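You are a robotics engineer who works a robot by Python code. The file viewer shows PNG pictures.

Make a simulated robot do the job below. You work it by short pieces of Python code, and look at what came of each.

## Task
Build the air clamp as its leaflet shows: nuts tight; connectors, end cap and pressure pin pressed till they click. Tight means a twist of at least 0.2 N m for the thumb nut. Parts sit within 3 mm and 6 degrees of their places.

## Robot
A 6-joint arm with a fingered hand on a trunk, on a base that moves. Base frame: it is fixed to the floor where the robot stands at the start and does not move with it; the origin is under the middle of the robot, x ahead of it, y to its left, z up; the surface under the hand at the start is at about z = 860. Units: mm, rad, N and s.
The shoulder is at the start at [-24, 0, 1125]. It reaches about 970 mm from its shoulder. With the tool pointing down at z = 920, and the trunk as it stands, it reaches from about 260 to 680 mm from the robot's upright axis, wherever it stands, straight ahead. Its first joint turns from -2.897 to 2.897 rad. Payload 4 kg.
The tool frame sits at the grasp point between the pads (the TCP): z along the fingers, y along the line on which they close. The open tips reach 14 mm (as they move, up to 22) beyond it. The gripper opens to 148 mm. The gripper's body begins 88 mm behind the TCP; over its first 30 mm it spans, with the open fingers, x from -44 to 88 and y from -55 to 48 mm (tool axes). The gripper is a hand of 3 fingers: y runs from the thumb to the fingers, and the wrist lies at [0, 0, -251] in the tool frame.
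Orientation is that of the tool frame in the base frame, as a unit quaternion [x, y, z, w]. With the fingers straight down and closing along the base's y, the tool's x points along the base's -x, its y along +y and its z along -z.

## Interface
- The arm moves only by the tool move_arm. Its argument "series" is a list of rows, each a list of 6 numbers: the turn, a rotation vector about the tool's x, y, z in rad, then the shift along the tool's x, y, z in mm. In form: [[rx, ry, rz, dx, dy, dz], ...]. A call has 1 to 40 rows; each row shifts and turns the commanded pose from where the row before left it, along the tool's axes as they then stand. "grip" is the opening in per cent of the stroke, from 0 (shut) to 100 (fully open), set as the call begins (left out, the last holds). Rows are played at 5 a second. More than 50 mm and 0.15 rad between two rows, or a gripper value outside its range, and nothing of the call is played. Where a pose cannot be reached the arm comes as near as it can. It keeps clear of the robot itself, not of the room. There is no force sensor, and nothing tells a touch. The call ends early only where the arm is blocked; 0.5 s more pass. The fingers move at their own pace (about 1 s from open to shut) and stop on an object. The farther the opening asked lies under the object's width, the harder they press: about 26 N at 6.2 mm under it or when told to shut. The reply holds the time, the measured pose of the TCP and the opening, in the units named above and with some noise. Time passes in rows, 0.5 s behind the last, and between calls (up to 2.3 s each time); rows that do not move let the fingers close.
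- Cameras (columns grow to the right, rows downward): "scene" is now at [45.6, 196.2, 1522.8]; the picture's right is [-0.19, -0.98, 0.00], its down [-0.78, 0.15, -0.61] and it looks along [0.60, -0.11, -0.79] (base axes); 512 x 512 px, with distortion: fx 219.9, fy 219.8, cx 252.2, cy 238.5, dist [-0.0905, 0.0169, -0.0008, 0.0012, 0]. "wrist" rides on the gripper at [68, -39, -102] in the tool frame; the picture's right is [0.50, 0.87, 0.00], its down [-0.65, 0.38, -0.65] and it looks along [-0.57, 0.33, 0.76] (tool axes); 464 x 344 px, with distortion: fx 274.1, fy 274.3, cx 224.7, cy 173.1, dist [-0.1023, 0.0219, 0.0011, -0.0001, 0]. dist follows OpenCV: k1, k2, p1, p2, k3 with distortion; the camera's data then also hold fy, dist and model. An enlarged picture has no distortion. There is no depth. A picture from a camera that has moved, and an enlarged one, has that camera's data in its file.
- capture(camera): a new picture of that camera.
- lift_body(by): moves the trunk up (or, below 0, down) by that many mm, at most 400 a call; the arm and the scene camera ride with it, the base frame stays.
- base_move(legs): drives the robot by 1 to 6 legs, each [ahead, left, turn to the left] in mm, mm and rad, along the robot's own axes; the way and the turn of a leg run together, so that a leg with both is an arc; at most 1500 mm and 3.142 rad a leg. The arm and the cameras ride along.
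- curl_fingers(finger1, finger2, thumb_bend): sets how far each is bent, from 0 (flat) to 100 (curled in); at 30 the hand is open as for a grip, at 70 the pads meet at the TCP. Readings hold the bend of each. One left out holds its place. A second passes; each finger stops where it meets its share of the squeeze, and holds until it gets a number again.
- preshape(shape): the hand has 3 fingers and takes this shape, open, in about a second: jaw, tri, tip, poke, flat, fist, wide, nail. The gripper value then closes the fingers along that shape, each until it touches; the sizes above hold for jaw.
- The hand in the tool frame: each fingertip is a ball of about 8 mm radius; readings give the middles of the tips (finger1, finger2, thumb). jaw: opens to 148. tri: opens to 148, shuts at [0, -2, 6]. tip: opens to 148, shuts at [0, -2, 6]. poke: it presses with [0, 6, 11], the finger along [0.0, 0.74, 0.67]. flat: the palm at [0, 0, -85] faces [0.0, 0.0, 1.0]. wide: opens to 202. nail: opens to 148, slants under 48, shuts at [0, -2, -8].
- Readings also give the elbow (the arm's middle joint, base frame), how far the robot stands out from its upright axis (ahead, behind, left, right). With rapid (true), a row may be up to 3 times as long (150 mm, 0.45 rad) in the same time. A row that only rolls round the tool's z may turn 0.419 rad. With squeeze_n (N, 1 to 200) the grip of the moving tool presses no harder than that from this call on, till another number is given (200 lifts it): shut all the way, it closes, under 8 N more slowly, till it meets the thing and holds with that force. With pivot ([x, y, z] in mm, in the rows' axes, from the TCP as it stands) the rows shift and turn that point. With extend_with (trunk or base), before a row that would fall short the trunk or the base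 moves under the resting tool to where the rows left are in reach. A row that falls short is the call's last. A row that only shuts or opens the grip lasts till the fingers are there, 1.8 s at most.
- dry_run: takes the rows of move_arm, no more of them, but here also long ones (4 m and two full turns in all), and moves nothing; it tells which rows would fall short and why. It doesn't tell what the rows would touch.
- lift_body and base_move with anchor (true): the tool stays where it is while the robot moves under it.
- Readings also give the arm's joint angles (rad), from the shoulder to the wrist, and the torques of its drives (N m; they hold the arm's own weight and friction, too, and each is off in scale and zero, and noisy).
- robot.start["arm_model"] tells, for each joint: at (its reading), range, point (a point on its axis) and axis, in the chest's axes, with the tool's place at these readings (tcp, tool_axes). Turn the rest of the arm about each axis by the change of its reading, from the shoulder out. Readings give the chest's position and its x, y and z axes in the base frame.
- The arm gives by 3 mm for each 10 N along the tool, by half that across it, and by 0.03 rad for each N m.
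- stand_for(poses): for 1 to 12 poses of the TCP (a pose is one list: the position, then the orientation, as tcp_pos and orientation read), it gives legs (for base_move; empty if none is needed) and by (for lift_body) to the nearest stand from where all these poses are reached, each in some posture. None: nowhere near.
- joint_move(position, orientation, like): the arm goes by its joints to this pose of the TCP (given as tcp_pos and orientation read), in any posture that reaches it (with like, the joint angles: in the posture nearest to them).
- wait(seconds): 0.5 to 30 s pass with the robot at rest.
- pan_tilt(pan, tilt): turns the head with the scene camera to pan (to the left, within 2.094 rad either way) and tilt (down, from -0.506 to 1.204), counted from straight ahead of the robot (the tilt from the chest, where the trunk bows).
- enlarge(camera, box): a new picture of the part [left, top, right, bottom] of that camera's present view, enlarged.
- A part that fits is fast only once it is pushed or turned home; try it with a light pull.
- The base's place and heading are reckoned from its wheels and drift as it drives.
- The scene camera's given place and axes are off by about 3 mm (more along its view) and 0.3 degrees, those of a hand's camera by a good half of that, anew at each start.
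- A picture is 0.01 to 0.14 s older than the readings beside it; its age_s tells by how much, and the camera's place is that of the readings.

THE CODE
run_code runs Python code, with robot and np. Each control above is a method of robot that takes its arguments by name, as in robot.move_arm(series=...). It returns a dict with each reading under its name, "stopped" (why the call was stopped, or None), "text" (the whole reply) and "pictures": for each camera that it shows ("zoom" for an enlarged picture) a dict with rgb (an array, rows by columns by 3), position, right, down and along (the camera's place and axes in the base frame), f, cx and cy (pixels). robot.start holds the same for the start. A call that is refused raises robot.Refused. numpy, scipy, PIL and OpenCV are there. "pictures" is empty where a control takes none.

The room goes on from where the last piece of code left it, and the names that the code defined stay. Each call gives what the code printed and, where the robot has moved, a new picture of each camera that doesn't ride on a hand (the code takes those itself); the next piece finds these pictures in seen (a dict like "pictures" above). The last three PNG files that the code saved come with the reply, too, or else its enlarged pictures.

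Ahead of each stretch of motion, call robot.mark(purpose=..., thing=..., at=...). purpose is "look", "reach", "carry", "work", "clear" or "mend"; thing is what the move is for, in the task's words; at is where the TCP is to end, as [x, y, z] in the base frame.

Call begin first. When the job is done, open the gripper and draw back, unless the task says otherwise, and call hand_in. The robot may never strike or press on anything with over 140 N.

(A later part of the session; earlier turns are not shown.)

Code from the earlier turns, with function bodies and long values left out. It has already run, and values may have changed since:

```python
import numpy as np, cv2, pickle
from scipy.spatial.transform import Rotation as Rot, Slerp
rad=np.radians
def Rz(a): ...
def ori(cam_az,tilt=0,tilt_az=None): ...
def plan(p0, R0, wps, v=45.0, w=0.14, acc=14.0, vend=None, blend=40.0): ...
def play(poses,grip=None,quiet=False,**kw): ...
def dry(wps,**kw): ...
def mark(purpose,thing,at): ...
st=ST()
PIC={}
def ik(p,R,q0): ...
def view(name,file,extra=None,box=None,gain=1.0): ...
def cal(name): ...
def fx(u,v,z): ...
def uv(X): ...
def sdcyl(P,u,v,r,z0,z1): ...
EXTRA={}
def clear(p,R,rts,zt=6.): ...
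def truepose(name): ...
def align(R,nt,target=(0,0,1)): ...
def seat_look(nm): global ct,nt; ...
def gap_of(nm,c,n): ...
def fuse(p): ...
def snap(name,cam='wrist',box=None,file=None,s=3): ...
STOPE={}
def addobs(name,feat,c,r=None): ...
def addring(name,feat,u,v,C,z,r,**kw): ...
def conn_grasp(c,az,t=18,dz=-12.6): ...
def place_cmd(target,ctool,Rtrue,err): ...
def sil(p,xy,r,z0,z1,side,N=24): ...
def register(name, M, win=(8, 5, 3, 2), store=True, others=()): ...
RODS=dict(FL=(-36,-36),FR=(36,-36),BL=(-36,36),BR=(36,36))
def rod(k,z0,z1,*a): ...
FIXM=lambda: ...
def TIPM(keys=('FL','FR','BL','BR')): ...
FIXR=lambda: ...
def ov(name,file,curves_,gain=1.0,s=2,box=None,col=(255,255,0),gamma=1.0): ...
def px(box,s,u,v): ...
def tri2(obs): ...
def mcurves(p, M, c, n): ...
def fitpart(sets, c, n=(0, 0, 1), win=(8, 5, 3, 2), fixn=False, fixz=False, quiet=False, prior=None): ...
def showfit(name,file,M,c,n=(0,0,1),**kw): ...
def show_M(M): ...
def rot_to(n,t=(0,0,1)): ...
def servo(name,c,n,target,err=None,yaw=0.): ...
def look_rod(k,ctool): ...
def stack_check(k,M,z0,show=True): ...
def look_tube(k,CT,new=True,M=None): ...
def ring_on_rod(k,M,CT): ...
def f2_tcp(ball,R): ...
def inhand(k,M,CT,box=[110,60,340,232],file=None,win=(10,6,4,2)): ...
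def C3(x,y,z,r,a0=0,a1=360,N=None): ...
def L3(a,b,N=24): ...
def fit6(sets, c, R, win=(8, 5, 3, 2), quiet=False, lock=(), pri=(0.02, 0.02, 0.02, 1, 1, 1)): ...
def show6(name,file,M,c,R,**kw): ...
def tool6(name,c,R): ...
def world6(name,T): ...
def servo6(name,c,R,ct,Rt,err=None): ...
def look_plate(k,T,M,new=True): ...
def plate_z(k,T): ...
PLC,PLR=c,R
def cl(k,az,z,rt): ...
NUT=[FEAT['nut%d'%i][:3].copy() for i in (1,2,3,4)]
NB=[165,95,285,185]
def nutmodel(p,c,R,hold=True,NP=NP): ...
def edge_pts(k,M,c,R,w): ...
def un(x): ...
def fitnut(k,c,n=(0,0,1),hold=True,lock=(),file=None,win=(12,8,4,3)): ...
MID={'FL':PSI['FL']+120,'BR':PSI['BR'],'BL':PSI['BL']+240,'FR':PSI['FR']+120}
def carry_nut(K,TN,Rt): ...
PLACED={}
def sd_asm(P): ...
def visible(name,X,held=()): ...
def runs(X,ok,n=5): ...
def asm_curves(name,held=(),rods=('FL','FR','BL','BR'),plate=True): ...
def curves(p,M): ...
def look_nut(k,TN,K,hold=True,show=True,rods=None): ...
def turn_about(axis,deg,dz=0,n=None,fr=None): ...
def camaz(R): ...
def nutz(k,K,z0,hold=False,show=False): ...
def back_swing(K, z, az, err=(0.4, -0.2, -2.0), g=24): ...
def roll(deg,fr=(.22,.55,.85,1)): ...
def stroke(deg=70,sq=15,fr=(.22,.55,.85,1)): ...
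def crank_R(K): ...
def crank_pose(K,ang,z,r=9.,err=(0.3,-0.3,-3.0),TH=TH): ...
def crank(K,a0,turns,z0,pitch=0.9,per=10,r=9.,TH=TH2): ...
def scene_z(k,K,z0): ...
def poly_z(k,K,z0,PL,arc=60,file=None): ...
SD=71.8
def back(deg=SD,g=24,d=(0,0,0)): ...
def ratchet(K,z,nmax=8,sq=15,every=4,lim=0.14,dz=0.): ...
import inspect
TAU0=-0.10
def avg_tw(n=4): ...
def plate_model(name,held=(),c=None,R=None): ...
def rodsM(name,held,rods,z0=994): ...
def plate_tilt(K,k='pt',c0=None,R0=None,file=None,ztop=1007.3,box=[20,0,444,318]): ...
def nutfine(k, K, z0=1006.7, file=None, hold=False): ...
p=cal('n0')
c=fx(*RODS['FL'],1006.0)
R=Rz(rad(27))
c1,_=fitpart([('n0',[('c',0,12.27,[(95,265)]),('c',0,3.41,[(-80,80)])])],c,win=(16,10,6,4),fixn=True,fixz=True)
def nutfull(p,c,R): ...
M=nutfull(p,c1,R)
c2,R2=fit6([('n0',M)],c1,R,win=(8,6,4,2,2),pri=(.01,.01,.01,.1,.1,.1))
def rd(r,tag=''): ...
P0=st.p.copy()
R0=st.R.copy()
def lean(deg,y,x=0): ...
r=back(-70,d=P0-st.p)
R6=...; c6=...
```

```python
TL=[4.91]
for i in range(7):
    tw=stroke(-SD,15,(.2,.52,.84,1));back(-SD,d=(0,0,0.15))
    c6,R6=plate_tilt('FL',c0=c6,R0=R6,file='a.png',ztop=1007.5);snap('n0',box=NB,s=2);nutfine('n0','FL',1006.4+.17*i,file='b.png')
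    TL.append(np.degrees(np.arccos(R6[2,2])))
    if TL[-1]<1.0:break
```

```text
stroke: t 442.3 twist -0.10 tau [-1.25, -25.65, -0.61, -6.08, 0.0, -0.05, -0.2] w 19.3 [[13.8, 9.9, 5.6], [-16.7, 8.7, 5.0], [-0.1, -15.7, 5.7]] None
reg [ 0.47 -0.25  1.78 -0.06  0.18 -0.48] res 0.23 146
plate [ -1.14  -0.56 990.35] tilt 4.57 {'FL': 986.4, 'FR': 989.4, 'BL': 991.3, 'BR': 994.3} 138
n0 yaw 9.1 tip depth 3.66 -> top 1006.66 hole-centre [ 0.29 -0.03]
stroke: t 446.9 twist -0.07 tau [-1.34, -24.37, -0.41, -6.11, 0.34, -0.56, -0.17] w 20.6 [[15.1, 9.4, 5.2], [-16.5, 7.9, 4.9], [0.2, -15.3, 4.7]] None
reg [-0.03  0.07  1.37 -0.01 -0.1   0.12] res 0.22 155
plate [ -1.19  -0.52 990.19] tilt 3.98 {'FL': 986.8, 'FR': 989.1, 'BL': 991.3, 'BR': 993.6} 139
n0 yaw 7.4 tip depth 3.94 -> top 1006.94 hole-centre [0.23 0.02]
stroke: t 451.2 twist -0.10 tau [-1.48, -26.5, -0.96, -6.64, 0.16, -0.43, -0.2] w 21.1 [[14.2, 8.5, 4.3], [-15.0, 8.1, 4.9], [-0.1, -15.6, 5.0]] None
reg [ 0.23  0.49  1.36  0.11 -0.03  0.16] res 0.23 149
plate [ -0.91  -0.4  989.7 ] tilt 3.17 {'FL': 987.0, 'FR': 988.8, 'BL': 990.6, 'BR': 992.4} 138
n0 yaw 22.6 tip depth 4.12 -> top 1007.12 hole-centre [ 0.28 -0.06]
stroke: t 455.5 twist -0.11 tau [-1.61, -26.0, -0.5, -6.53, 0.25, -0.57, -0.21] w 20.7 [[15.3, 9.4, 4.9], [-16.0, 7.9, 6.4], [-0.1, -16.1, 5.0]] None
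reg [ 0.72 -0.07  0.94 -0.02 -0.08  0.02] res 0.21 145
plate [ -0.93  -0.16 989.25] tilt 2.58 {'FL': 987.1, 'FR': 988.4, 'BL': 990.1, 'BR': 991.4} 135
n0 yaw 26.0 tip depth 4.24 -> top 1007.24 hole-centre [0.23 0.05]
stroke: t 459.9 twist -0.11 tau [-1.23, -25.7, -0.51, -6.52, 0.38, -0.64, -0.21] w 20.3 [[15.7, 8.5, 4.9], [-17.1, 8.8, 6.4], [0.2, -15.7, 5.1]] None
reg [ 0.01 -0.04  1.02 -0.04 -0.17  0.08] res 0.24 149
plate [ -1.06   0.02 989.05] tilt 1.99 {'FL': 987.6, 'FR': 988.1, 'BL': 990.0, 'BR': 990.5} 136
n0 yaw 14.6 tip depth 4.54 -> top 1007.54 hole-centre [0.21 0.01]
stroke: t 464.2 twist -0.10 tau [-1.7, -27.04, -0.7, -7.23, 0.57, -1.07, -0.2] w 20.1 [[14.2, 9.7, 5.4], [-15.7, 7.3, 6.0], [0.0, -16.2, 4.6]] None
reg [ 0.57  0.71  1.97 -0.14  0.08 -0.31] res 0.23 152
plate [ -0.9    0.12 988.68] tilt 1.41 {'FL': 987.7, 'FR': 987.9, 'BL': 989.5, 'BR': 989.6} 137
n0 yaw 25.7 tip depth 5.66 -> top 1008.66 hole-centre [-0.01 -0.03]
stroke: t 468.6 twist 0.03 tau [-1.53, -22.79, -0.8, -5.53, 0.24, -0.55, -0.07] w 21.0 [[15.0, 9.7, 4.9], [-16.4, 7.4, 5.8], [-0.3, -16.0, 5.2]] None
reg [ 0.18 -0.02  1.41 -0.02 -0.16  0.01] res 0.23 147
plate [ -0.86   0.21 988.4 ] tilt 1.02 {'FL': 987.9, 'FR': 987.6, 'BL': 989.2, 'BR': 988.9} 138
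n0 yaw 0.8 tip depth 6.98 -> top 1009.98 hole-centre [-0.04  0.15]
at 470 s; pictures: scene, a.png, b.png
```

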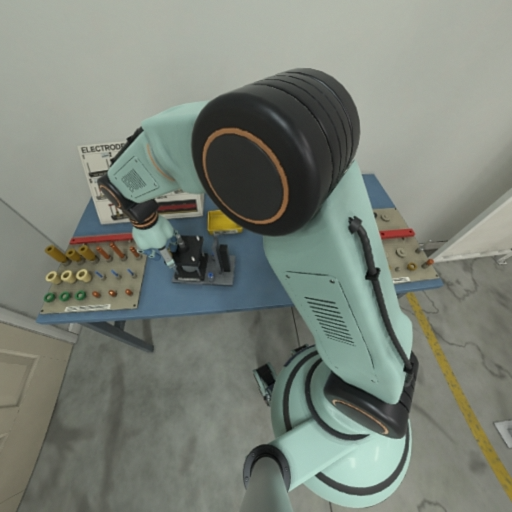

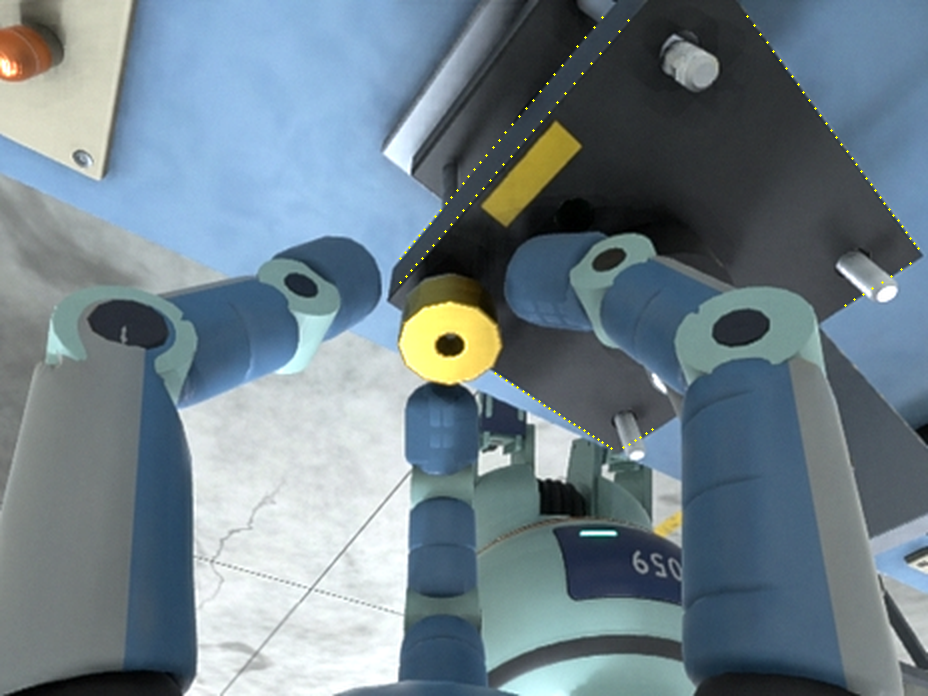

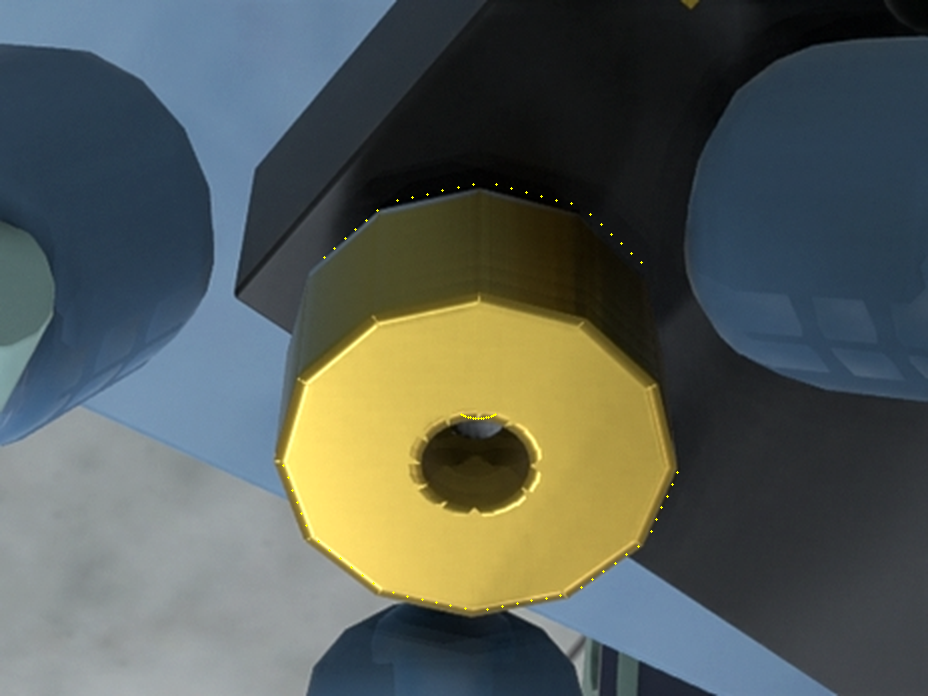

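```python
tw=stroke(-SD,15,(.2,.52,.84,1));back(-SD,d=(0,0,0.15))
c6,R6=plate_tilt('FL',c0=c6,R0=R6,file='a.png',ztop=1008);snap('n0',box=NB,s=2);nutfine('n0','FL',1007.6,file='b.png')
snap('pts',cam='scene',box=[155,220,220,285],s=2);view('pts','c.png',gain=1.8)
```

```text
stroke: t 472.7 twist 0.04 tau [-0.73, -27.2, -0.4, -6.65, -0.21, -1.04, -0.06] w 19.5 [[16.0, 8.8, 6.2], [-16.2, 8.4, 5.6], [-0.1, -15.1, 5.3]] None
reg [ 0.83  0.71  1.35  0.02 -0.19  0.06] res 0.23 151
plate [ -0.83   0.22 988.37] tilt 0.91 {'FL': 988.2, 'FR': 987.6, 'BL': 989.2, 'BR': 988.6} 139
n0 yaw 1.1 tip depth 5.50 -> top 1008.50 hole-centre [0.29 0.  ]
at 475 s; pictures: scene, a.png, b.png, c.png
```

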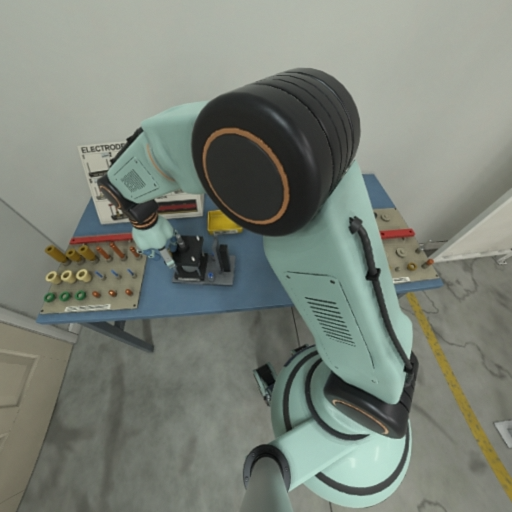

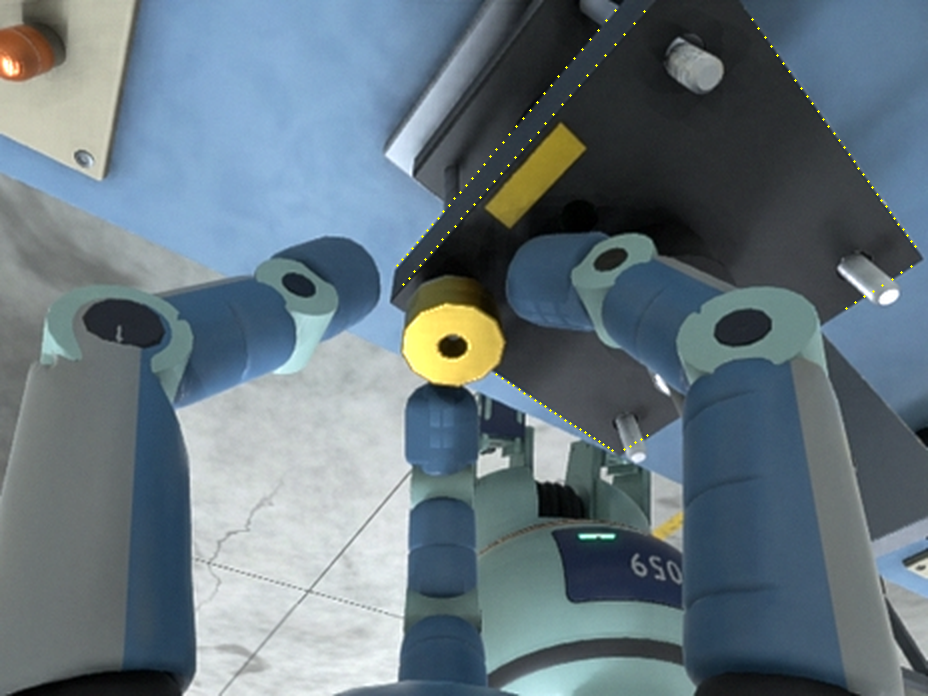

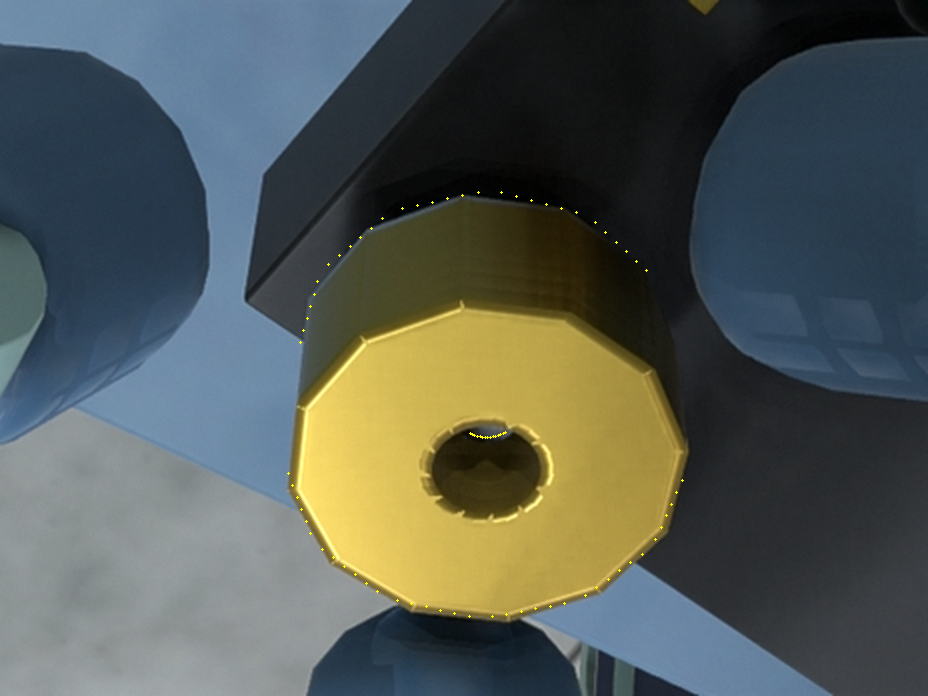

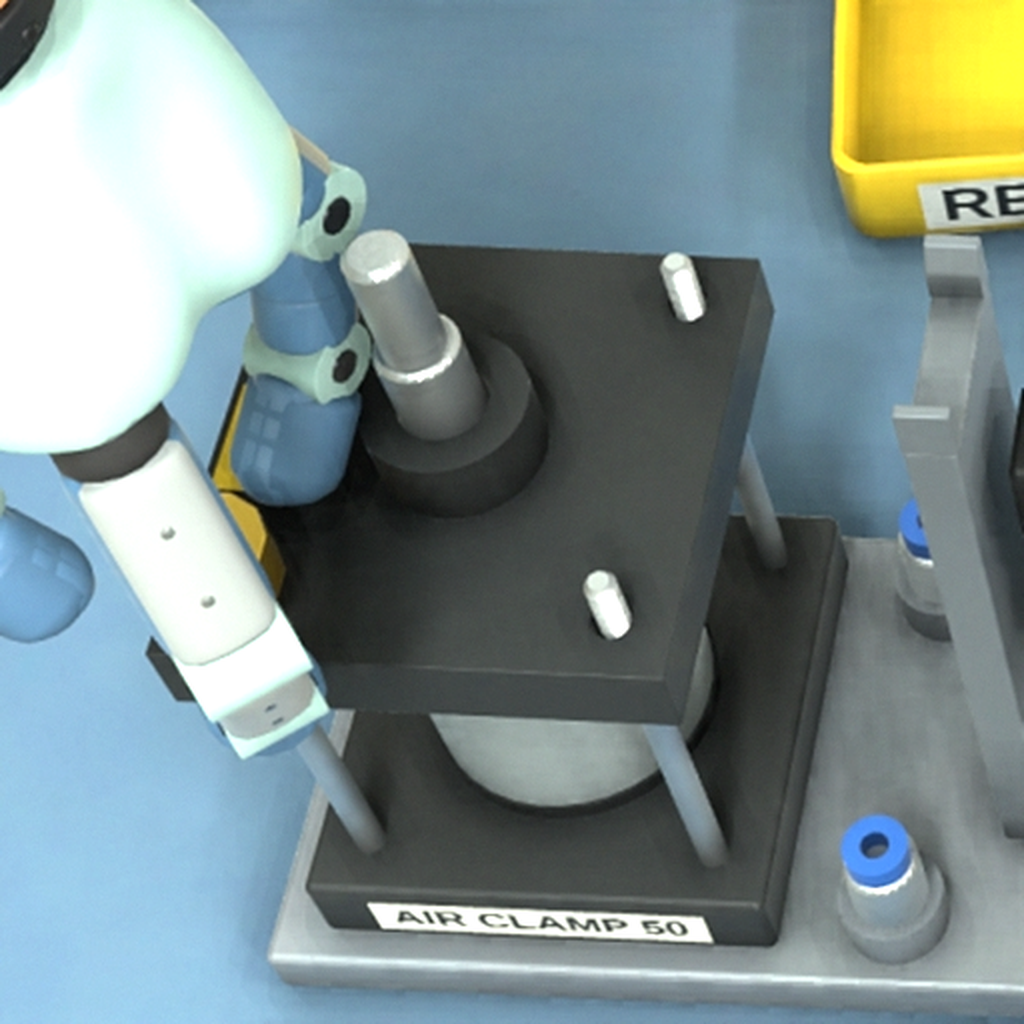

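```python
PLACED['FL']=lambda P: sdcyl(P,-36,-36,12.5,987,1008.5)
print(EXTRA.keys(),NUT)
Rt=ori(120)
def to_nut(i):
    P0=st.p.copy();R0=st.R.copy();n=np.array(NUT[i][:2],float)
    sl=Slerp([0,1],Rot.from_matrix([R0,Rt]))
    wps=[(np.r_[P0[:2],1096],R0),(np.r_[565,100,1092],sl(.55).as_matrix()),(np.r_[530,-75,1030],Rt),(np.r_[n,968],Rt),(np.r_[n,912],Rt)]
    poses=plan(P0,R0,wps,v=46,acc=14,vend=9,blend=24)
    cl=[clear(p_,R_,24)[0] for p_,R_ in poses];print(len(poses),cl[:8],min(cl[6:],key=lambda x:x[1][0]))
    return poses
poses=to_nut(1)
```

```text
dict_keys(['postA', 'postB', 'prod', 'boss']) [array([434.71, -94.18, 896.9 ]), array([ 435.91, -146.1 ,  896.88]), array([ 436.07, -198.2 ,  896.9 ]), array([ 438.61, -250.21,  896.93])]
22 [('prod', (5.7, 'f')), ('prod', (10.2, 'f')), ('prod', (28.4, 'f')), ('prod', (29.2, 'f')), ('prod', (33.8, 'f')), ('post', (45.0, 'f')), ('post', (44.8, 'f')), ('post', (66.9, 'f'))] ('post', (44.8, 'f'))
at 475 s; pictures: none, as the robot has not moved
```

```python
cl=[clear(p_,R_,29.5)[0] for p_,R_ in [(st.p-[0,0,3],st.R)]+poses[:5]];print(cl)
mark('reach','thumb nut',np.r_[NUT[1][:2],899])
g=29 if min(c[1][0] for c in cl)>1.5 else 25
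play(poses,grip=g)
snap('n1',box=[150,70,310,190],s=2)
c,R=fitnut('n1',NUT[1],hold=False,lock=(3,4),file='a.png',win=(16,12,8,4,3));print(c,tool6('n1',c,R)[0],truepose('n1')[0]-st.p,g)
```

```text
[('boss', (2.2, 'f')), ('prod', (5.8, 'f')), ('prod', (9.1, 'f')), ('prod', (26.8, 'f')), ('prod', (30.2, 'f')), ('prod', (32.0, 'f'))]
t 479.4 tcp [ 432.7 -145.7  906.1] err [-3.21  0.4  -5.9 ] rot err deg [ 0.08  0.41 -0.32] w 42.4 stopped None
  tips [[24.1, 15.4, 6.0], [-24.8, 15.1, 5.9], [0.4, -28.9, 5.5]] q [0.892, 0.3, 0.0, 2.344, 0.248, 0.431, -0.764] tau [1.02, -17.44, -0.48, -3.08, 0.01, 0.11, -0.17]
[ 436.82 -147.36  895.63] [-2.53  4.51 10.99] [-3.52  1.28 -5.35] 29
at 479 s; pictures: scene, a.png
```

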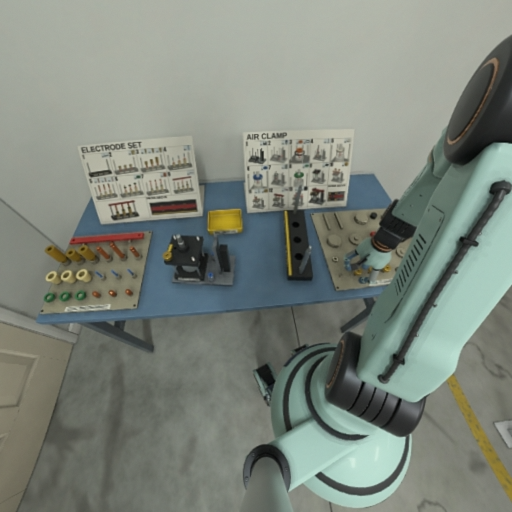

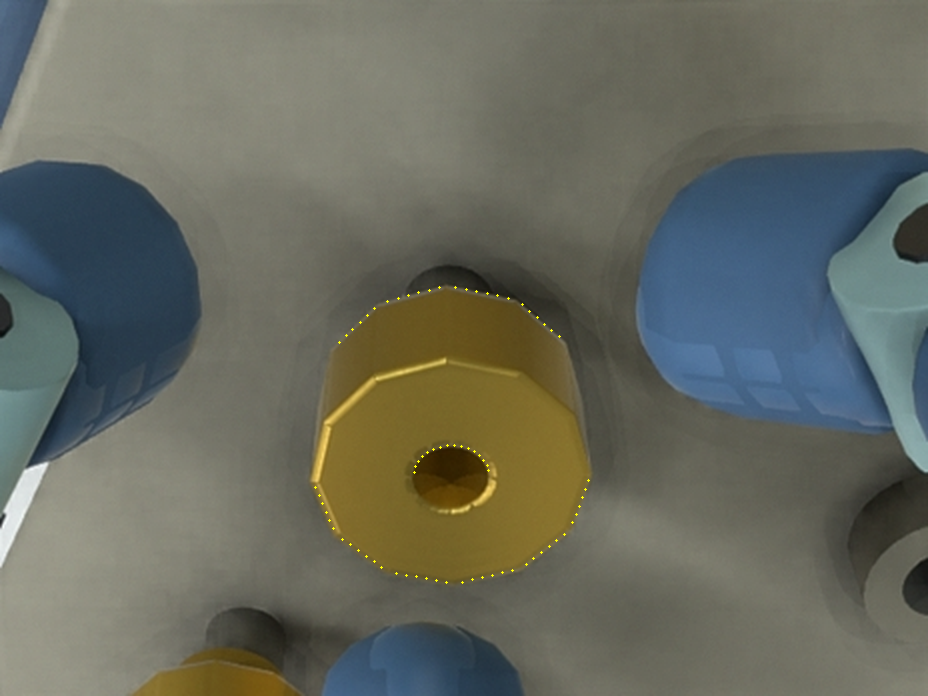

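```python
def centre_grab(k,c,zt=1.5,sq=15):
    c2,R2=fitnut(k,np.r_[c[:2],896.9],hold=False,lock=(2,3,4),win=(16,12,8,4,3))
    cm=0.4*c+0.6*c2;pt,Rr=truepose(k);T=Rr.T@(cm-pt);print('nut in tool',T)
    d=Rr@(T-[0,0.8,zt]);P0=st.p.copy();R0=st.R.copy()
    play([(P0+d*[1,1,.45],R0),(P0+d,R0)],quiet=True)
    snap(k,box=NB,s=2);c,R=fitnut(k,cm,hold=False,lock=(3,4),win=(16,12,8,4,3));T=tool6(k,c,R)[0];print('before closing',T)
    d=Rr@np.clip((T-[0,0.8,zt])*[.8,.8,.6],-3,3) if np.abs(T-[0,0.8,zt]).max()>1.6 else np.zeros(3)
    r=play([(st.p+d,R0)]*4,grip=0,squeeze_n=sq,quiet=True);print(r['width'],r['fingertips'],r['joint torques'])
    snap(k,box=NB,s=2);pt,Rr=truepose(k);c,R=fitnut(k,pt+Rr@np.array([0,1.2,zt]),hold=True,file='a.png');T=tool6(k,c,R)
    print('held',T[0],'tilt',np.degrees(R[:2,2]),c);return T
TN=centre_grab('n1',c)
```

```text
nut in tool [-2.46  4.43 10.83]
before closing [1.1  0.74 1.17]
20.9 [[17.2, 8.9, 5.9], [-13.5, 8.3, 5.1], [-0.2, -17.7, 4.7]] [0.56, -17.89, -0.62, -3.39, -0.07, 0.17, -0.1]
held [1.78 0.88 0.37] tilt [0.24 1.88] [ 435.98 -145.17  896.57]
at 482 s; pictures: scene, a.png
```

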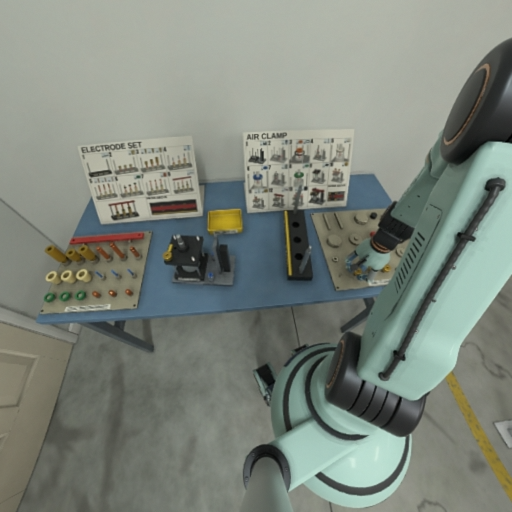

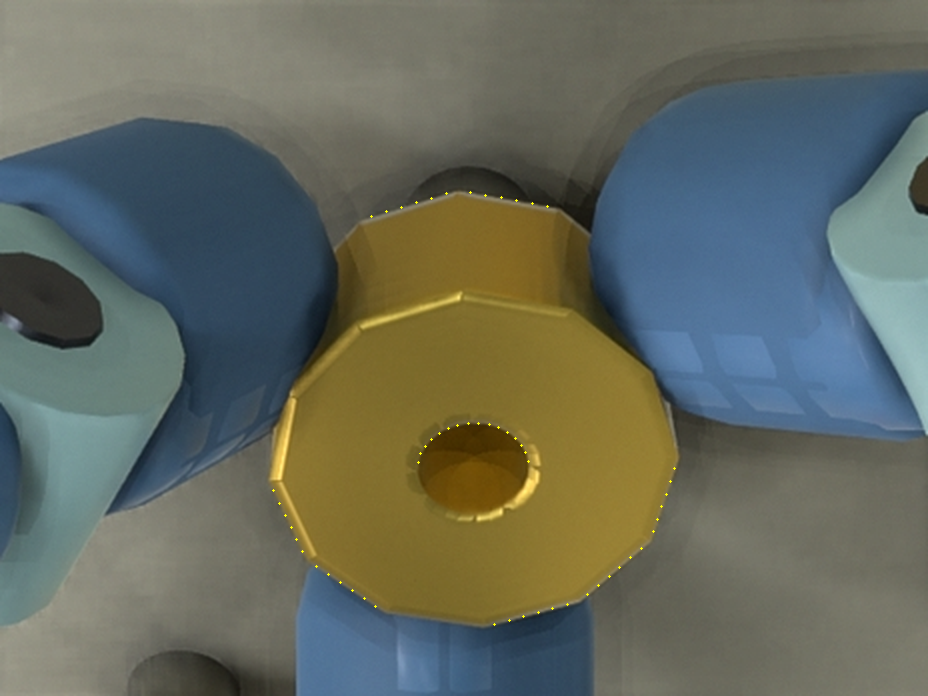

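```python
EXTRA['nutFL']=PLACED['FL']
def room(K,z=1008.5):
    for a in range(-45,46,15):
        R=ori(MID[K]+a);p=fx(*RODS[K],z)
        print(a,[c for c in clear(p,R,26) if c[0]!=K][:2],[c for c in clear(p,R,19) if c[0]!=K][:2])
room('BR')
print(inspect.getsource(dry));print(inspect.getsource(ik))
```

```text
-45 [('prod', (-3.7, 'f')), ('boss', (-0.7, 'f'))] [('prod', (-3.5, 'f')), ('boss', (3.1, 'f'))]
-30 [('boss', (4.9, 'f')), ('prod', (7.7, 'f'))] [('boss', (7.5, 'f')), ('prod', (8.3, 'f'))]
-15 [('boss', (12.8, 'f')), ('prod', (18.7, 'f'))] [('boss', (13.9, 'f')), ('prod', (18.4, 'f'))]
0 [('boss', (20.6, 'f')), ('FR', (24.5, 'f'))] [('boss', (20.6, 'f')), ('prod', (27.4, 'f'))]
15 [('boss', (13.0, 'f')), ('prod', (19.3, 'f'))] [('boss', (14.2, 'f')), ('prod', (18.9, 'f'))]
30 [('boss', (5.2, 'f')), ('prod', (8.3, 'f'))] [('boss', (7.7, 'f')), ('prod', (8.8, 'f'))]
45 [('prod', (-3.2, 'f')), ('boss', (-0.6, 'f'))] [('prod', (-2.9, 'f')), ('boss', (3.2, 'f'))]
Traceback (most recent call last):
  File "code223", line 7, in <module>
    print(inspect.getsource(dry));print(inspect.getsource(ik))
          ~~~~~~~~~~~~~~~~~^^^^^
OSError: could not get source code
at 482 s; pictures: none, as the robot has not moved
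```

```python
K='BR'
carry_nut(K,TN,Rt)
c,R,T=look_nut('k1',TN,K)
```

```text
('prod', (8.3, 'f')) 22
t 486.9 tcp [ 530.8  356.7 1036.5] err [-1.37  1.01 -4.17] rot err deg [ 0.11  0.32 -0.19] w 21.2 stopped None
  tips [[16.0, 8.7, 5.0], [-14.9, 8.0, 5.6], [-0.2, -17.7, 4.7]] q [-0.358, 0.339, 0.0, 1.684, -0.049, 0.995, -0.031] tau [-0.46, -23.38, -0.75, -5.47, -0.02, 0.09, -0.14]
reg [-1.08 -0.71  0.57  0.01 -0.05  0.15] res 0.23 94
nut top [  -0.21   -1.3  1035.62] bottom [  -0.47   -1.5  1015.62] tilt [ 0.5  -0.82] yaw 20.1 tool [0.41 0.9  0.31] err [-1.93  0.7  -4.74]
at 487 s; pictures: scene, a.png, b.png
```

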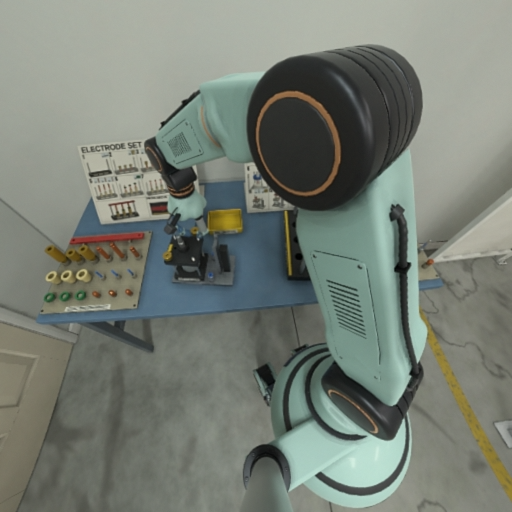

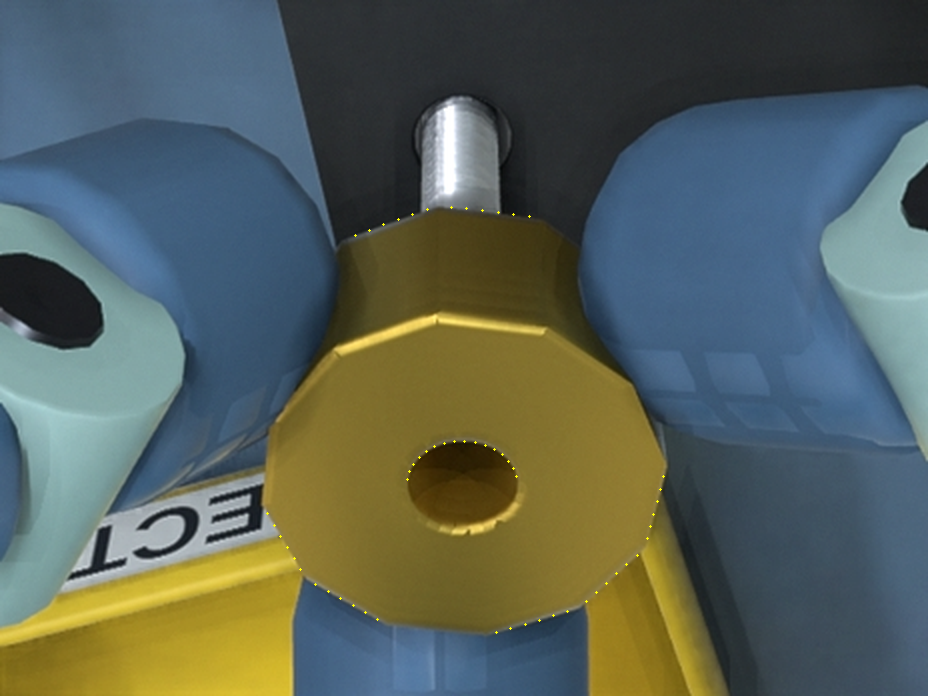

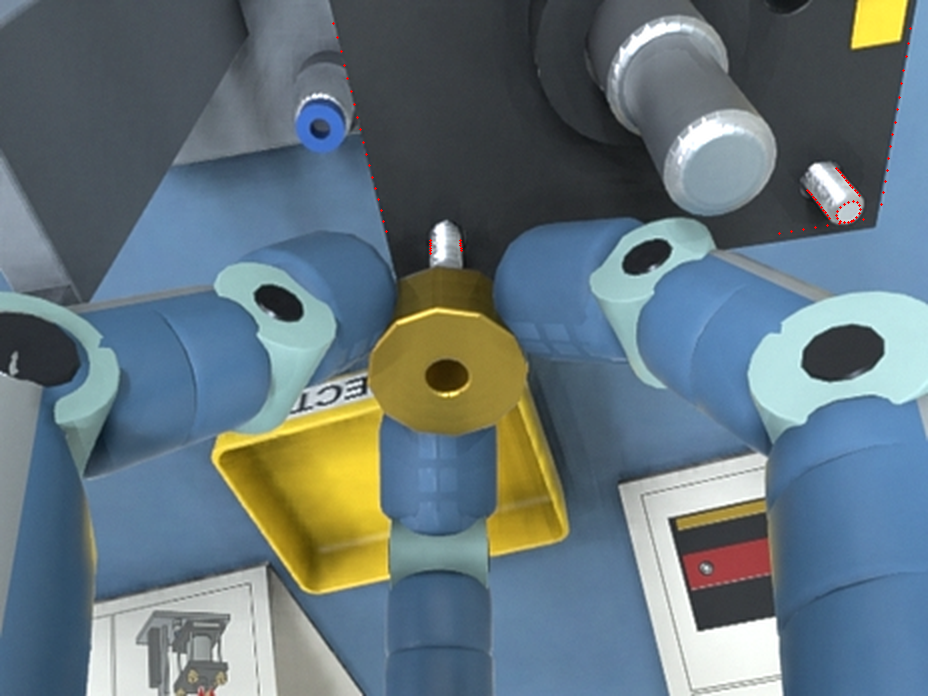

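```python
snap('pt',box=[10,0,454,333],s=2);snap('ptb',box=[270,30,390,120],s=2)
held=[(c-[0,0,6],15.5),(c-[0,0,16],9)]
key=('wrist',PIC['pt']['stop']);STOPE.pop(key,None)
for k in ('pt','ptb','k1'):PIC[k]['marks']=[]
register('pt',rodsM('pt',held,('FR','BL','BR'),990),win=(5,3,2,2),others=[('ptb',rodsM('ptb',held,('BL',),990)),('k1',rodsM('k1',held,('BR',),990))])
M=plate_model('pt',held);c6,R6=fit6([('pt',M)],PLC,PLR,win=(7,4,2,2))
print(uv(c6),{q:round(float((c6+R6@np.r_[RODS[q],0])[2]),1) for q in RODS},np.degrees(np.arctan2(PLR[1,0],PLR[0,0])))
show6('pt','a.png',M,c6,R6,gain=1.6);view('pt','b.png',gain=1.5)
```

```text
reg [-1.09  0.47 -0.83 -0.   -0.04  0.01] res 0.23 85
part c [500.82 396.73 987.14] tilt deg [-3.17 -0.94] az -96.69 res 0.01 64
[  0.21   0.41 987.14] {'FL': 986.1, 'FR': 984.4, 'BL': 989.9, 'BR': 988.2} -96.59740738801892
at 487 s; pictures: a.png, b.png
```

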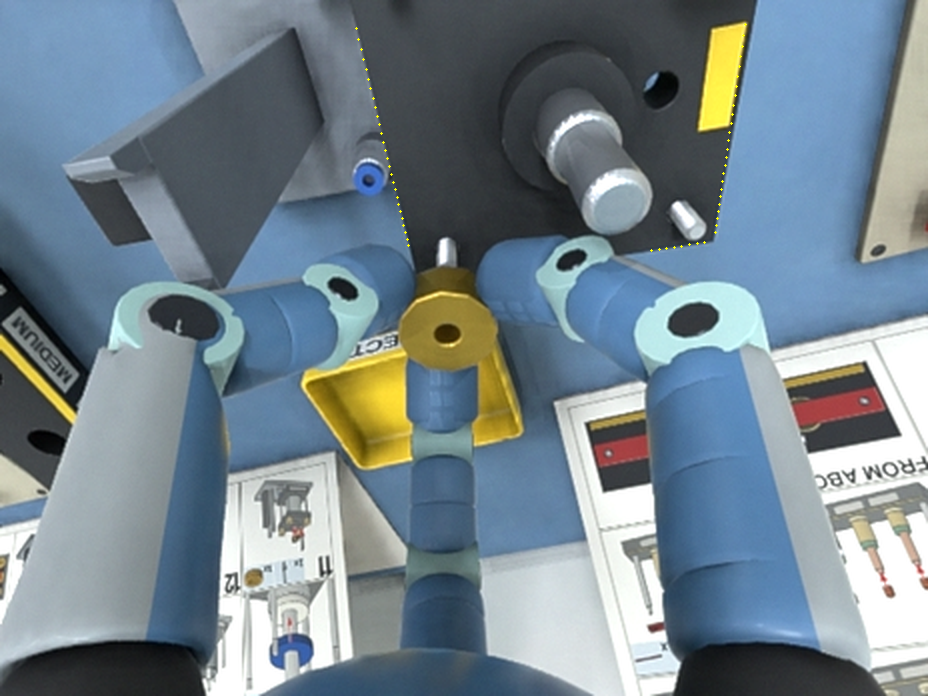

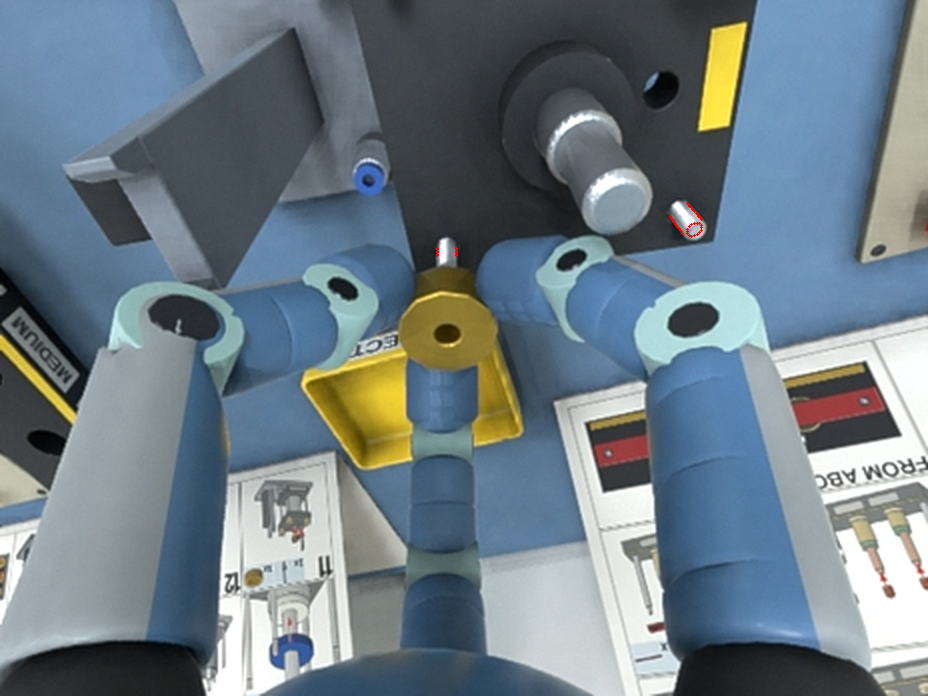

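```python
snap('pts',cam='scene',box=[155,220,220,285],s=2);view('pts','c.png',gain=1.8)
c,R=world6('k1',T);print(uv(c),truepose('k1')[0]-st.p)
n=R[:,2];nn=(n+[0,0,1])/np.linalg.norm(n+[0,0,1])
e=truepose('k1')[0]-PIC['k1']['cmd'][0];e[2]=-3.9
p1,R1=servo('k1',c-20*n,None,fx(*RODS[K],1006),err=e)
play(plan(st.p,st.R,[(p1,R1)],v=6,acc=4))
c,R,T=look_nut('k2',T,K)
```

```text
[  35.81   34.69 1037.45] [-1.94  0.68 -2.91]
t 487.8 tcp [ 533.4  356.9 1025.4] err [-0.23  1.84 -4.81] rot err deg [ 0.17  0.17 -0.19] w 21.0 stopped None
  tips [[16.0, 8.7, 5.0], [-14.9, 8.0, 5.6], [-0.2, -17.7, 4.7]] q [-0.353, 0.356, 0.0, 1.689, -0.049, 0.97, -0.035] tau [-0.33, -23.13, -0.66, -5.5, 0.0, 0.2, -0.16]
reg [-0.81 -0.93  0.49  0.03  0.03 -0.04] res 0.25 68
nut top [  -0.59    1.51 1025.14] bottom [  -0.8     1.24 1005.14] tilt [ 0.68 -0.68] yaw 21.4 tool [0.56 0.9  0.31] err [-0.45  1.27 -4.77]
at 488 s; pictures: scene, c.png, a.png, b.png
```

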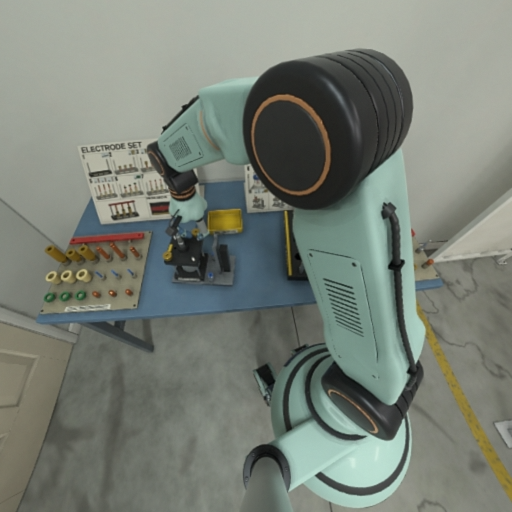

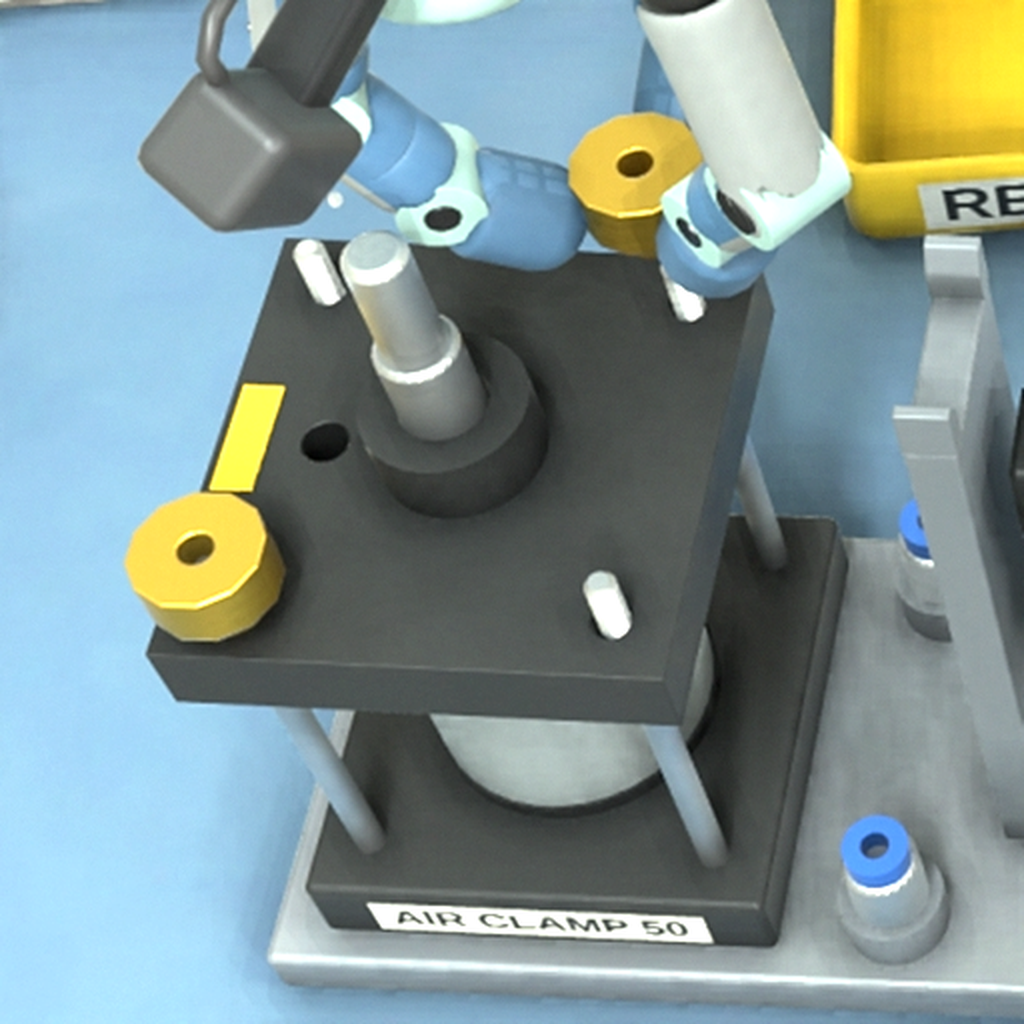

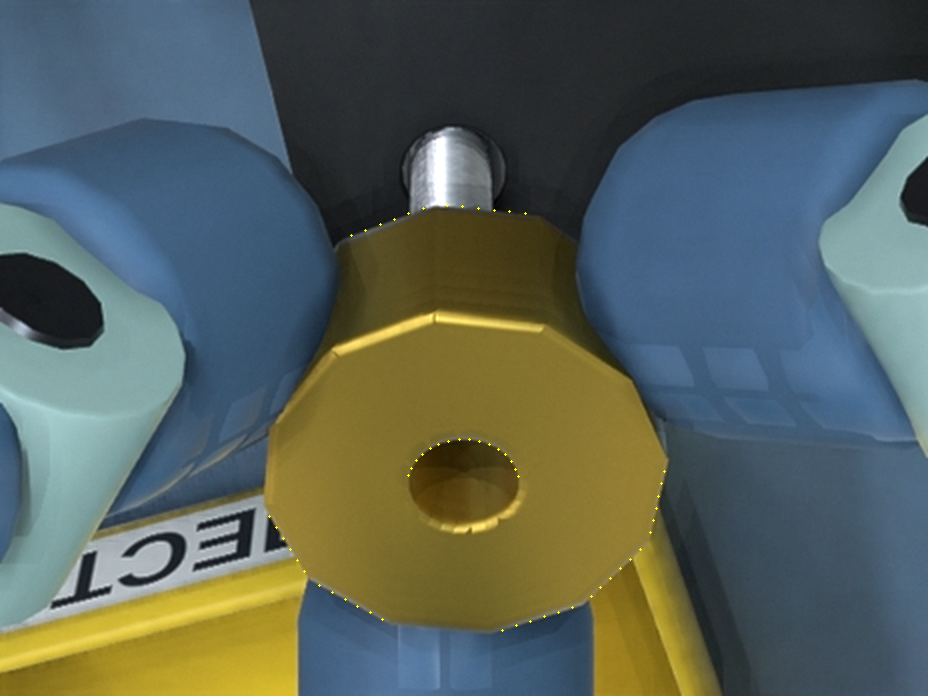

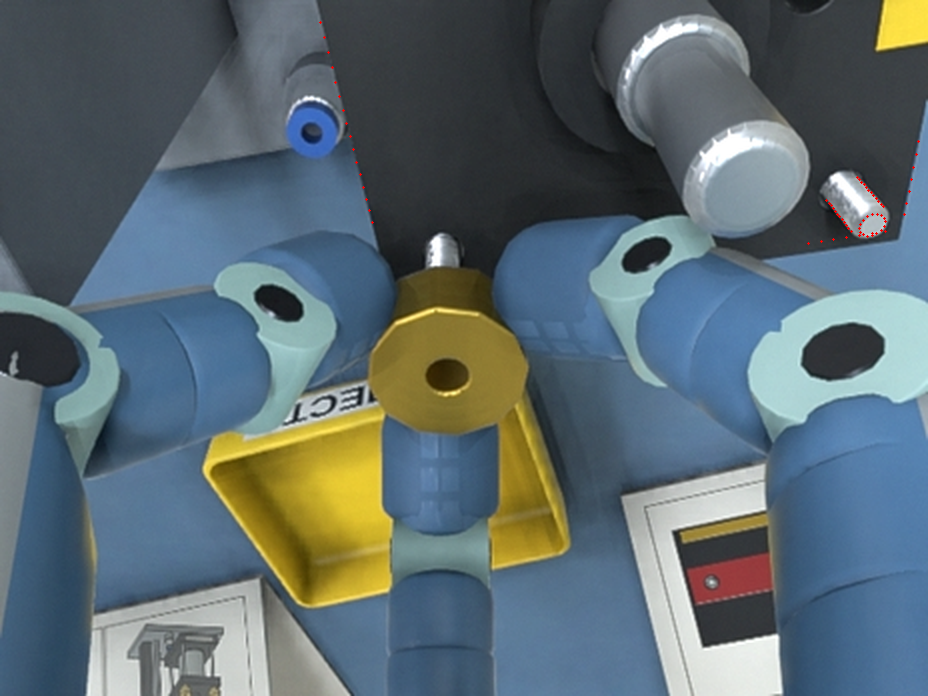

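```python
PLC=fx(-0.5,0.2,987.6)
d=fx(0.7,-1.2,0)-fx(0,0,0);P0=st.p.copy();R0=st.R.copy()
r=play([(P0+d+[0,0,-.3],R0),(P0+d+[0,0,-2],R0),(P0+d+[0,0,-4.5],R0)])
c,R,T=look_nut('k2',T,K)
```

```text
t 488.6 tcp [ 531.8  355.6 1022.1] err [-0.55  1.09 -3.61] rot err deg [ 0.17  0.17 -0.19] w 21.0 stopped None
  tips [[16.0, 8.7, 5.0], [-14.9, 8.0, 5.6], [-0.2, -17.7, 4.7]] q [-0.353, 0.358, 0.0, 1.698, -0.051, 0.96, -0.035] tau [-0.75, -23.3, -0.48, -5.23, -0.07, 0.09, -0.13]
reg [-0.36 -0.75  0.98  0.02 -0.   -0.04] res 0.19 58
nut top [   0.08    0.56 1020.75] bottom [  -0.11    0.32 1000.75] tilt [ 0.63 -0.62] yaw 20.8 tool [0.54 0.91 0.33] err [-0.21  1.26 -4.63]
at 489 s; pictures: scene, a.png, b.png
```

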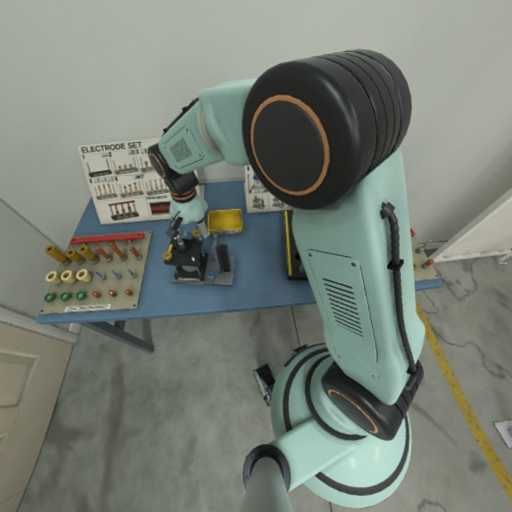

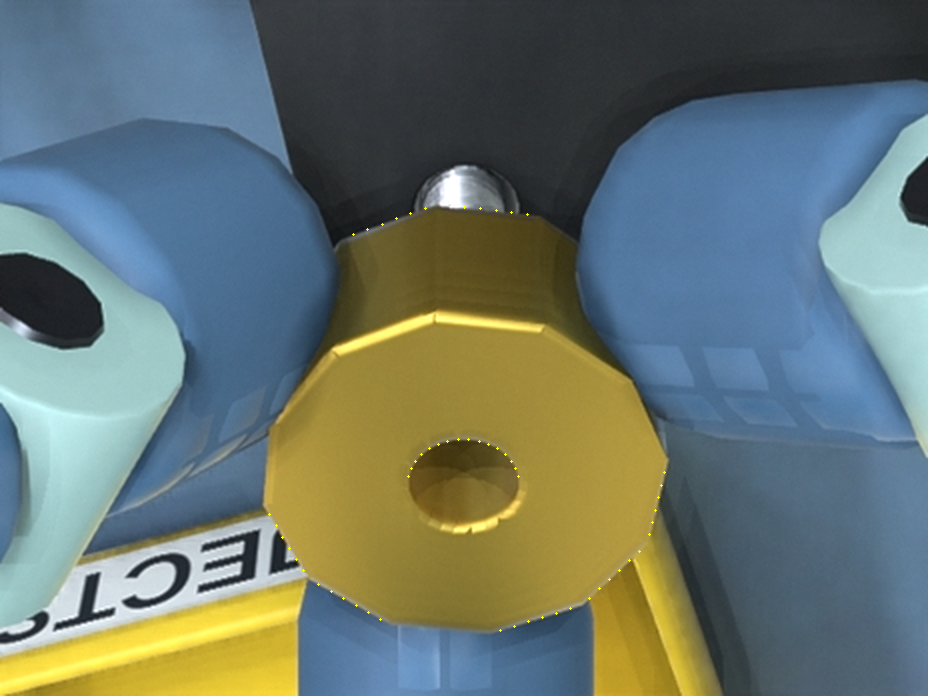

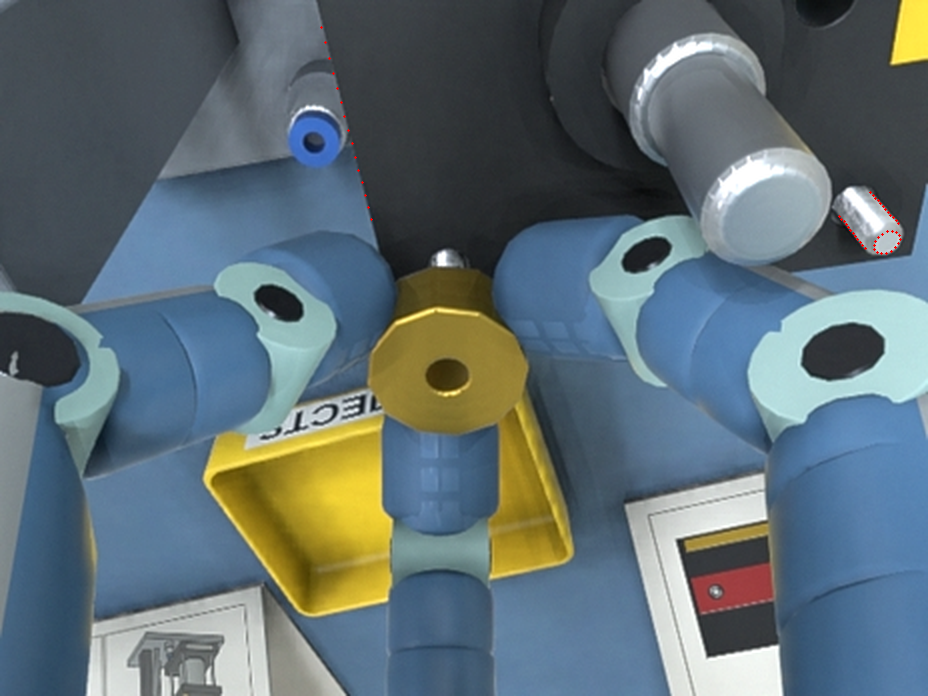

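```python
P0=st.p.copy();R0=st.R.copy()
r=play([(P0+[0,0,-4],R0),(P0+[0,0,-7.5],R0),(P0+[0,0,-9.6],R0)])
c,R,T=look_nut('k2',T,K,show=False)
if 1010.5<c[2]<1014.5:
    mark('work','thumb nut',st.p)
    axis=st.p+(c-truepose('k2')[0])
    r=play(turn_about(axis,-70,dz=-0.2))
    c,R,T=look_nut('k2',T,K)
```

```text
t 489.4 tcp [ 533.1  354.8 1012.2] err [ 0.75  0.29 -3.91] rot err deg [ 0.17  0.17 -0.08] w 21.1 stopped None
  tips [[16.0, 8.7, 5.0], [-14.9, 8.0, 5.6], [-0.5, -15.5, 5.0]] q [-0.351, 0.368, 0.0, 1.712, -0.051, 0.934, -0.035] tau [0.32, -21.33, -0.71, -3.92, -0.49, 0.75, -0.12]
reg [ 0.16 -0.08  0.23  0.01  0.02 -0.03] res 0.18 38
nut top [  -0.19    0.98 1012.61] bottom [ -0.24   1.   992.61] tilt [-0.06 -0.12] yaw 21.2 tool [ 0.68  1.17 -0.04] err [ 0.14  1.21 -3.55]
t 491.7 tcp [ 530.6  356.5 1011.6] err [-0.79  0.77 -4.31] rot err deg [-0.12  0.33 -0.22] w 20.9 stopped None
  tips [[15.9, 7.8, 5.3], [-13.5, 8.0, 6.5], [-0.5, -15.5, 5.0]] q [-0.354, 0.374, 0.0, 1.705, -0.056, 0.942, 1.196] tau [-0.52, -23.84, -0.53, -4.9, -0.12, 0.03, -0.12]
reg [-0.54 -0.14  0.02 -0.    0.   -0.03] res 0.23 19
nut top [  -0.16   -0.08 1011.43] bottom [ -0.09  -0.1  991.43] tilt [0.09 0.18] yaw 13.7 tool [0.72 0.86 0.42] err [-0.66  1.14 -4.05]
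at 492 s; pictures: scene, a.png, b.png
```

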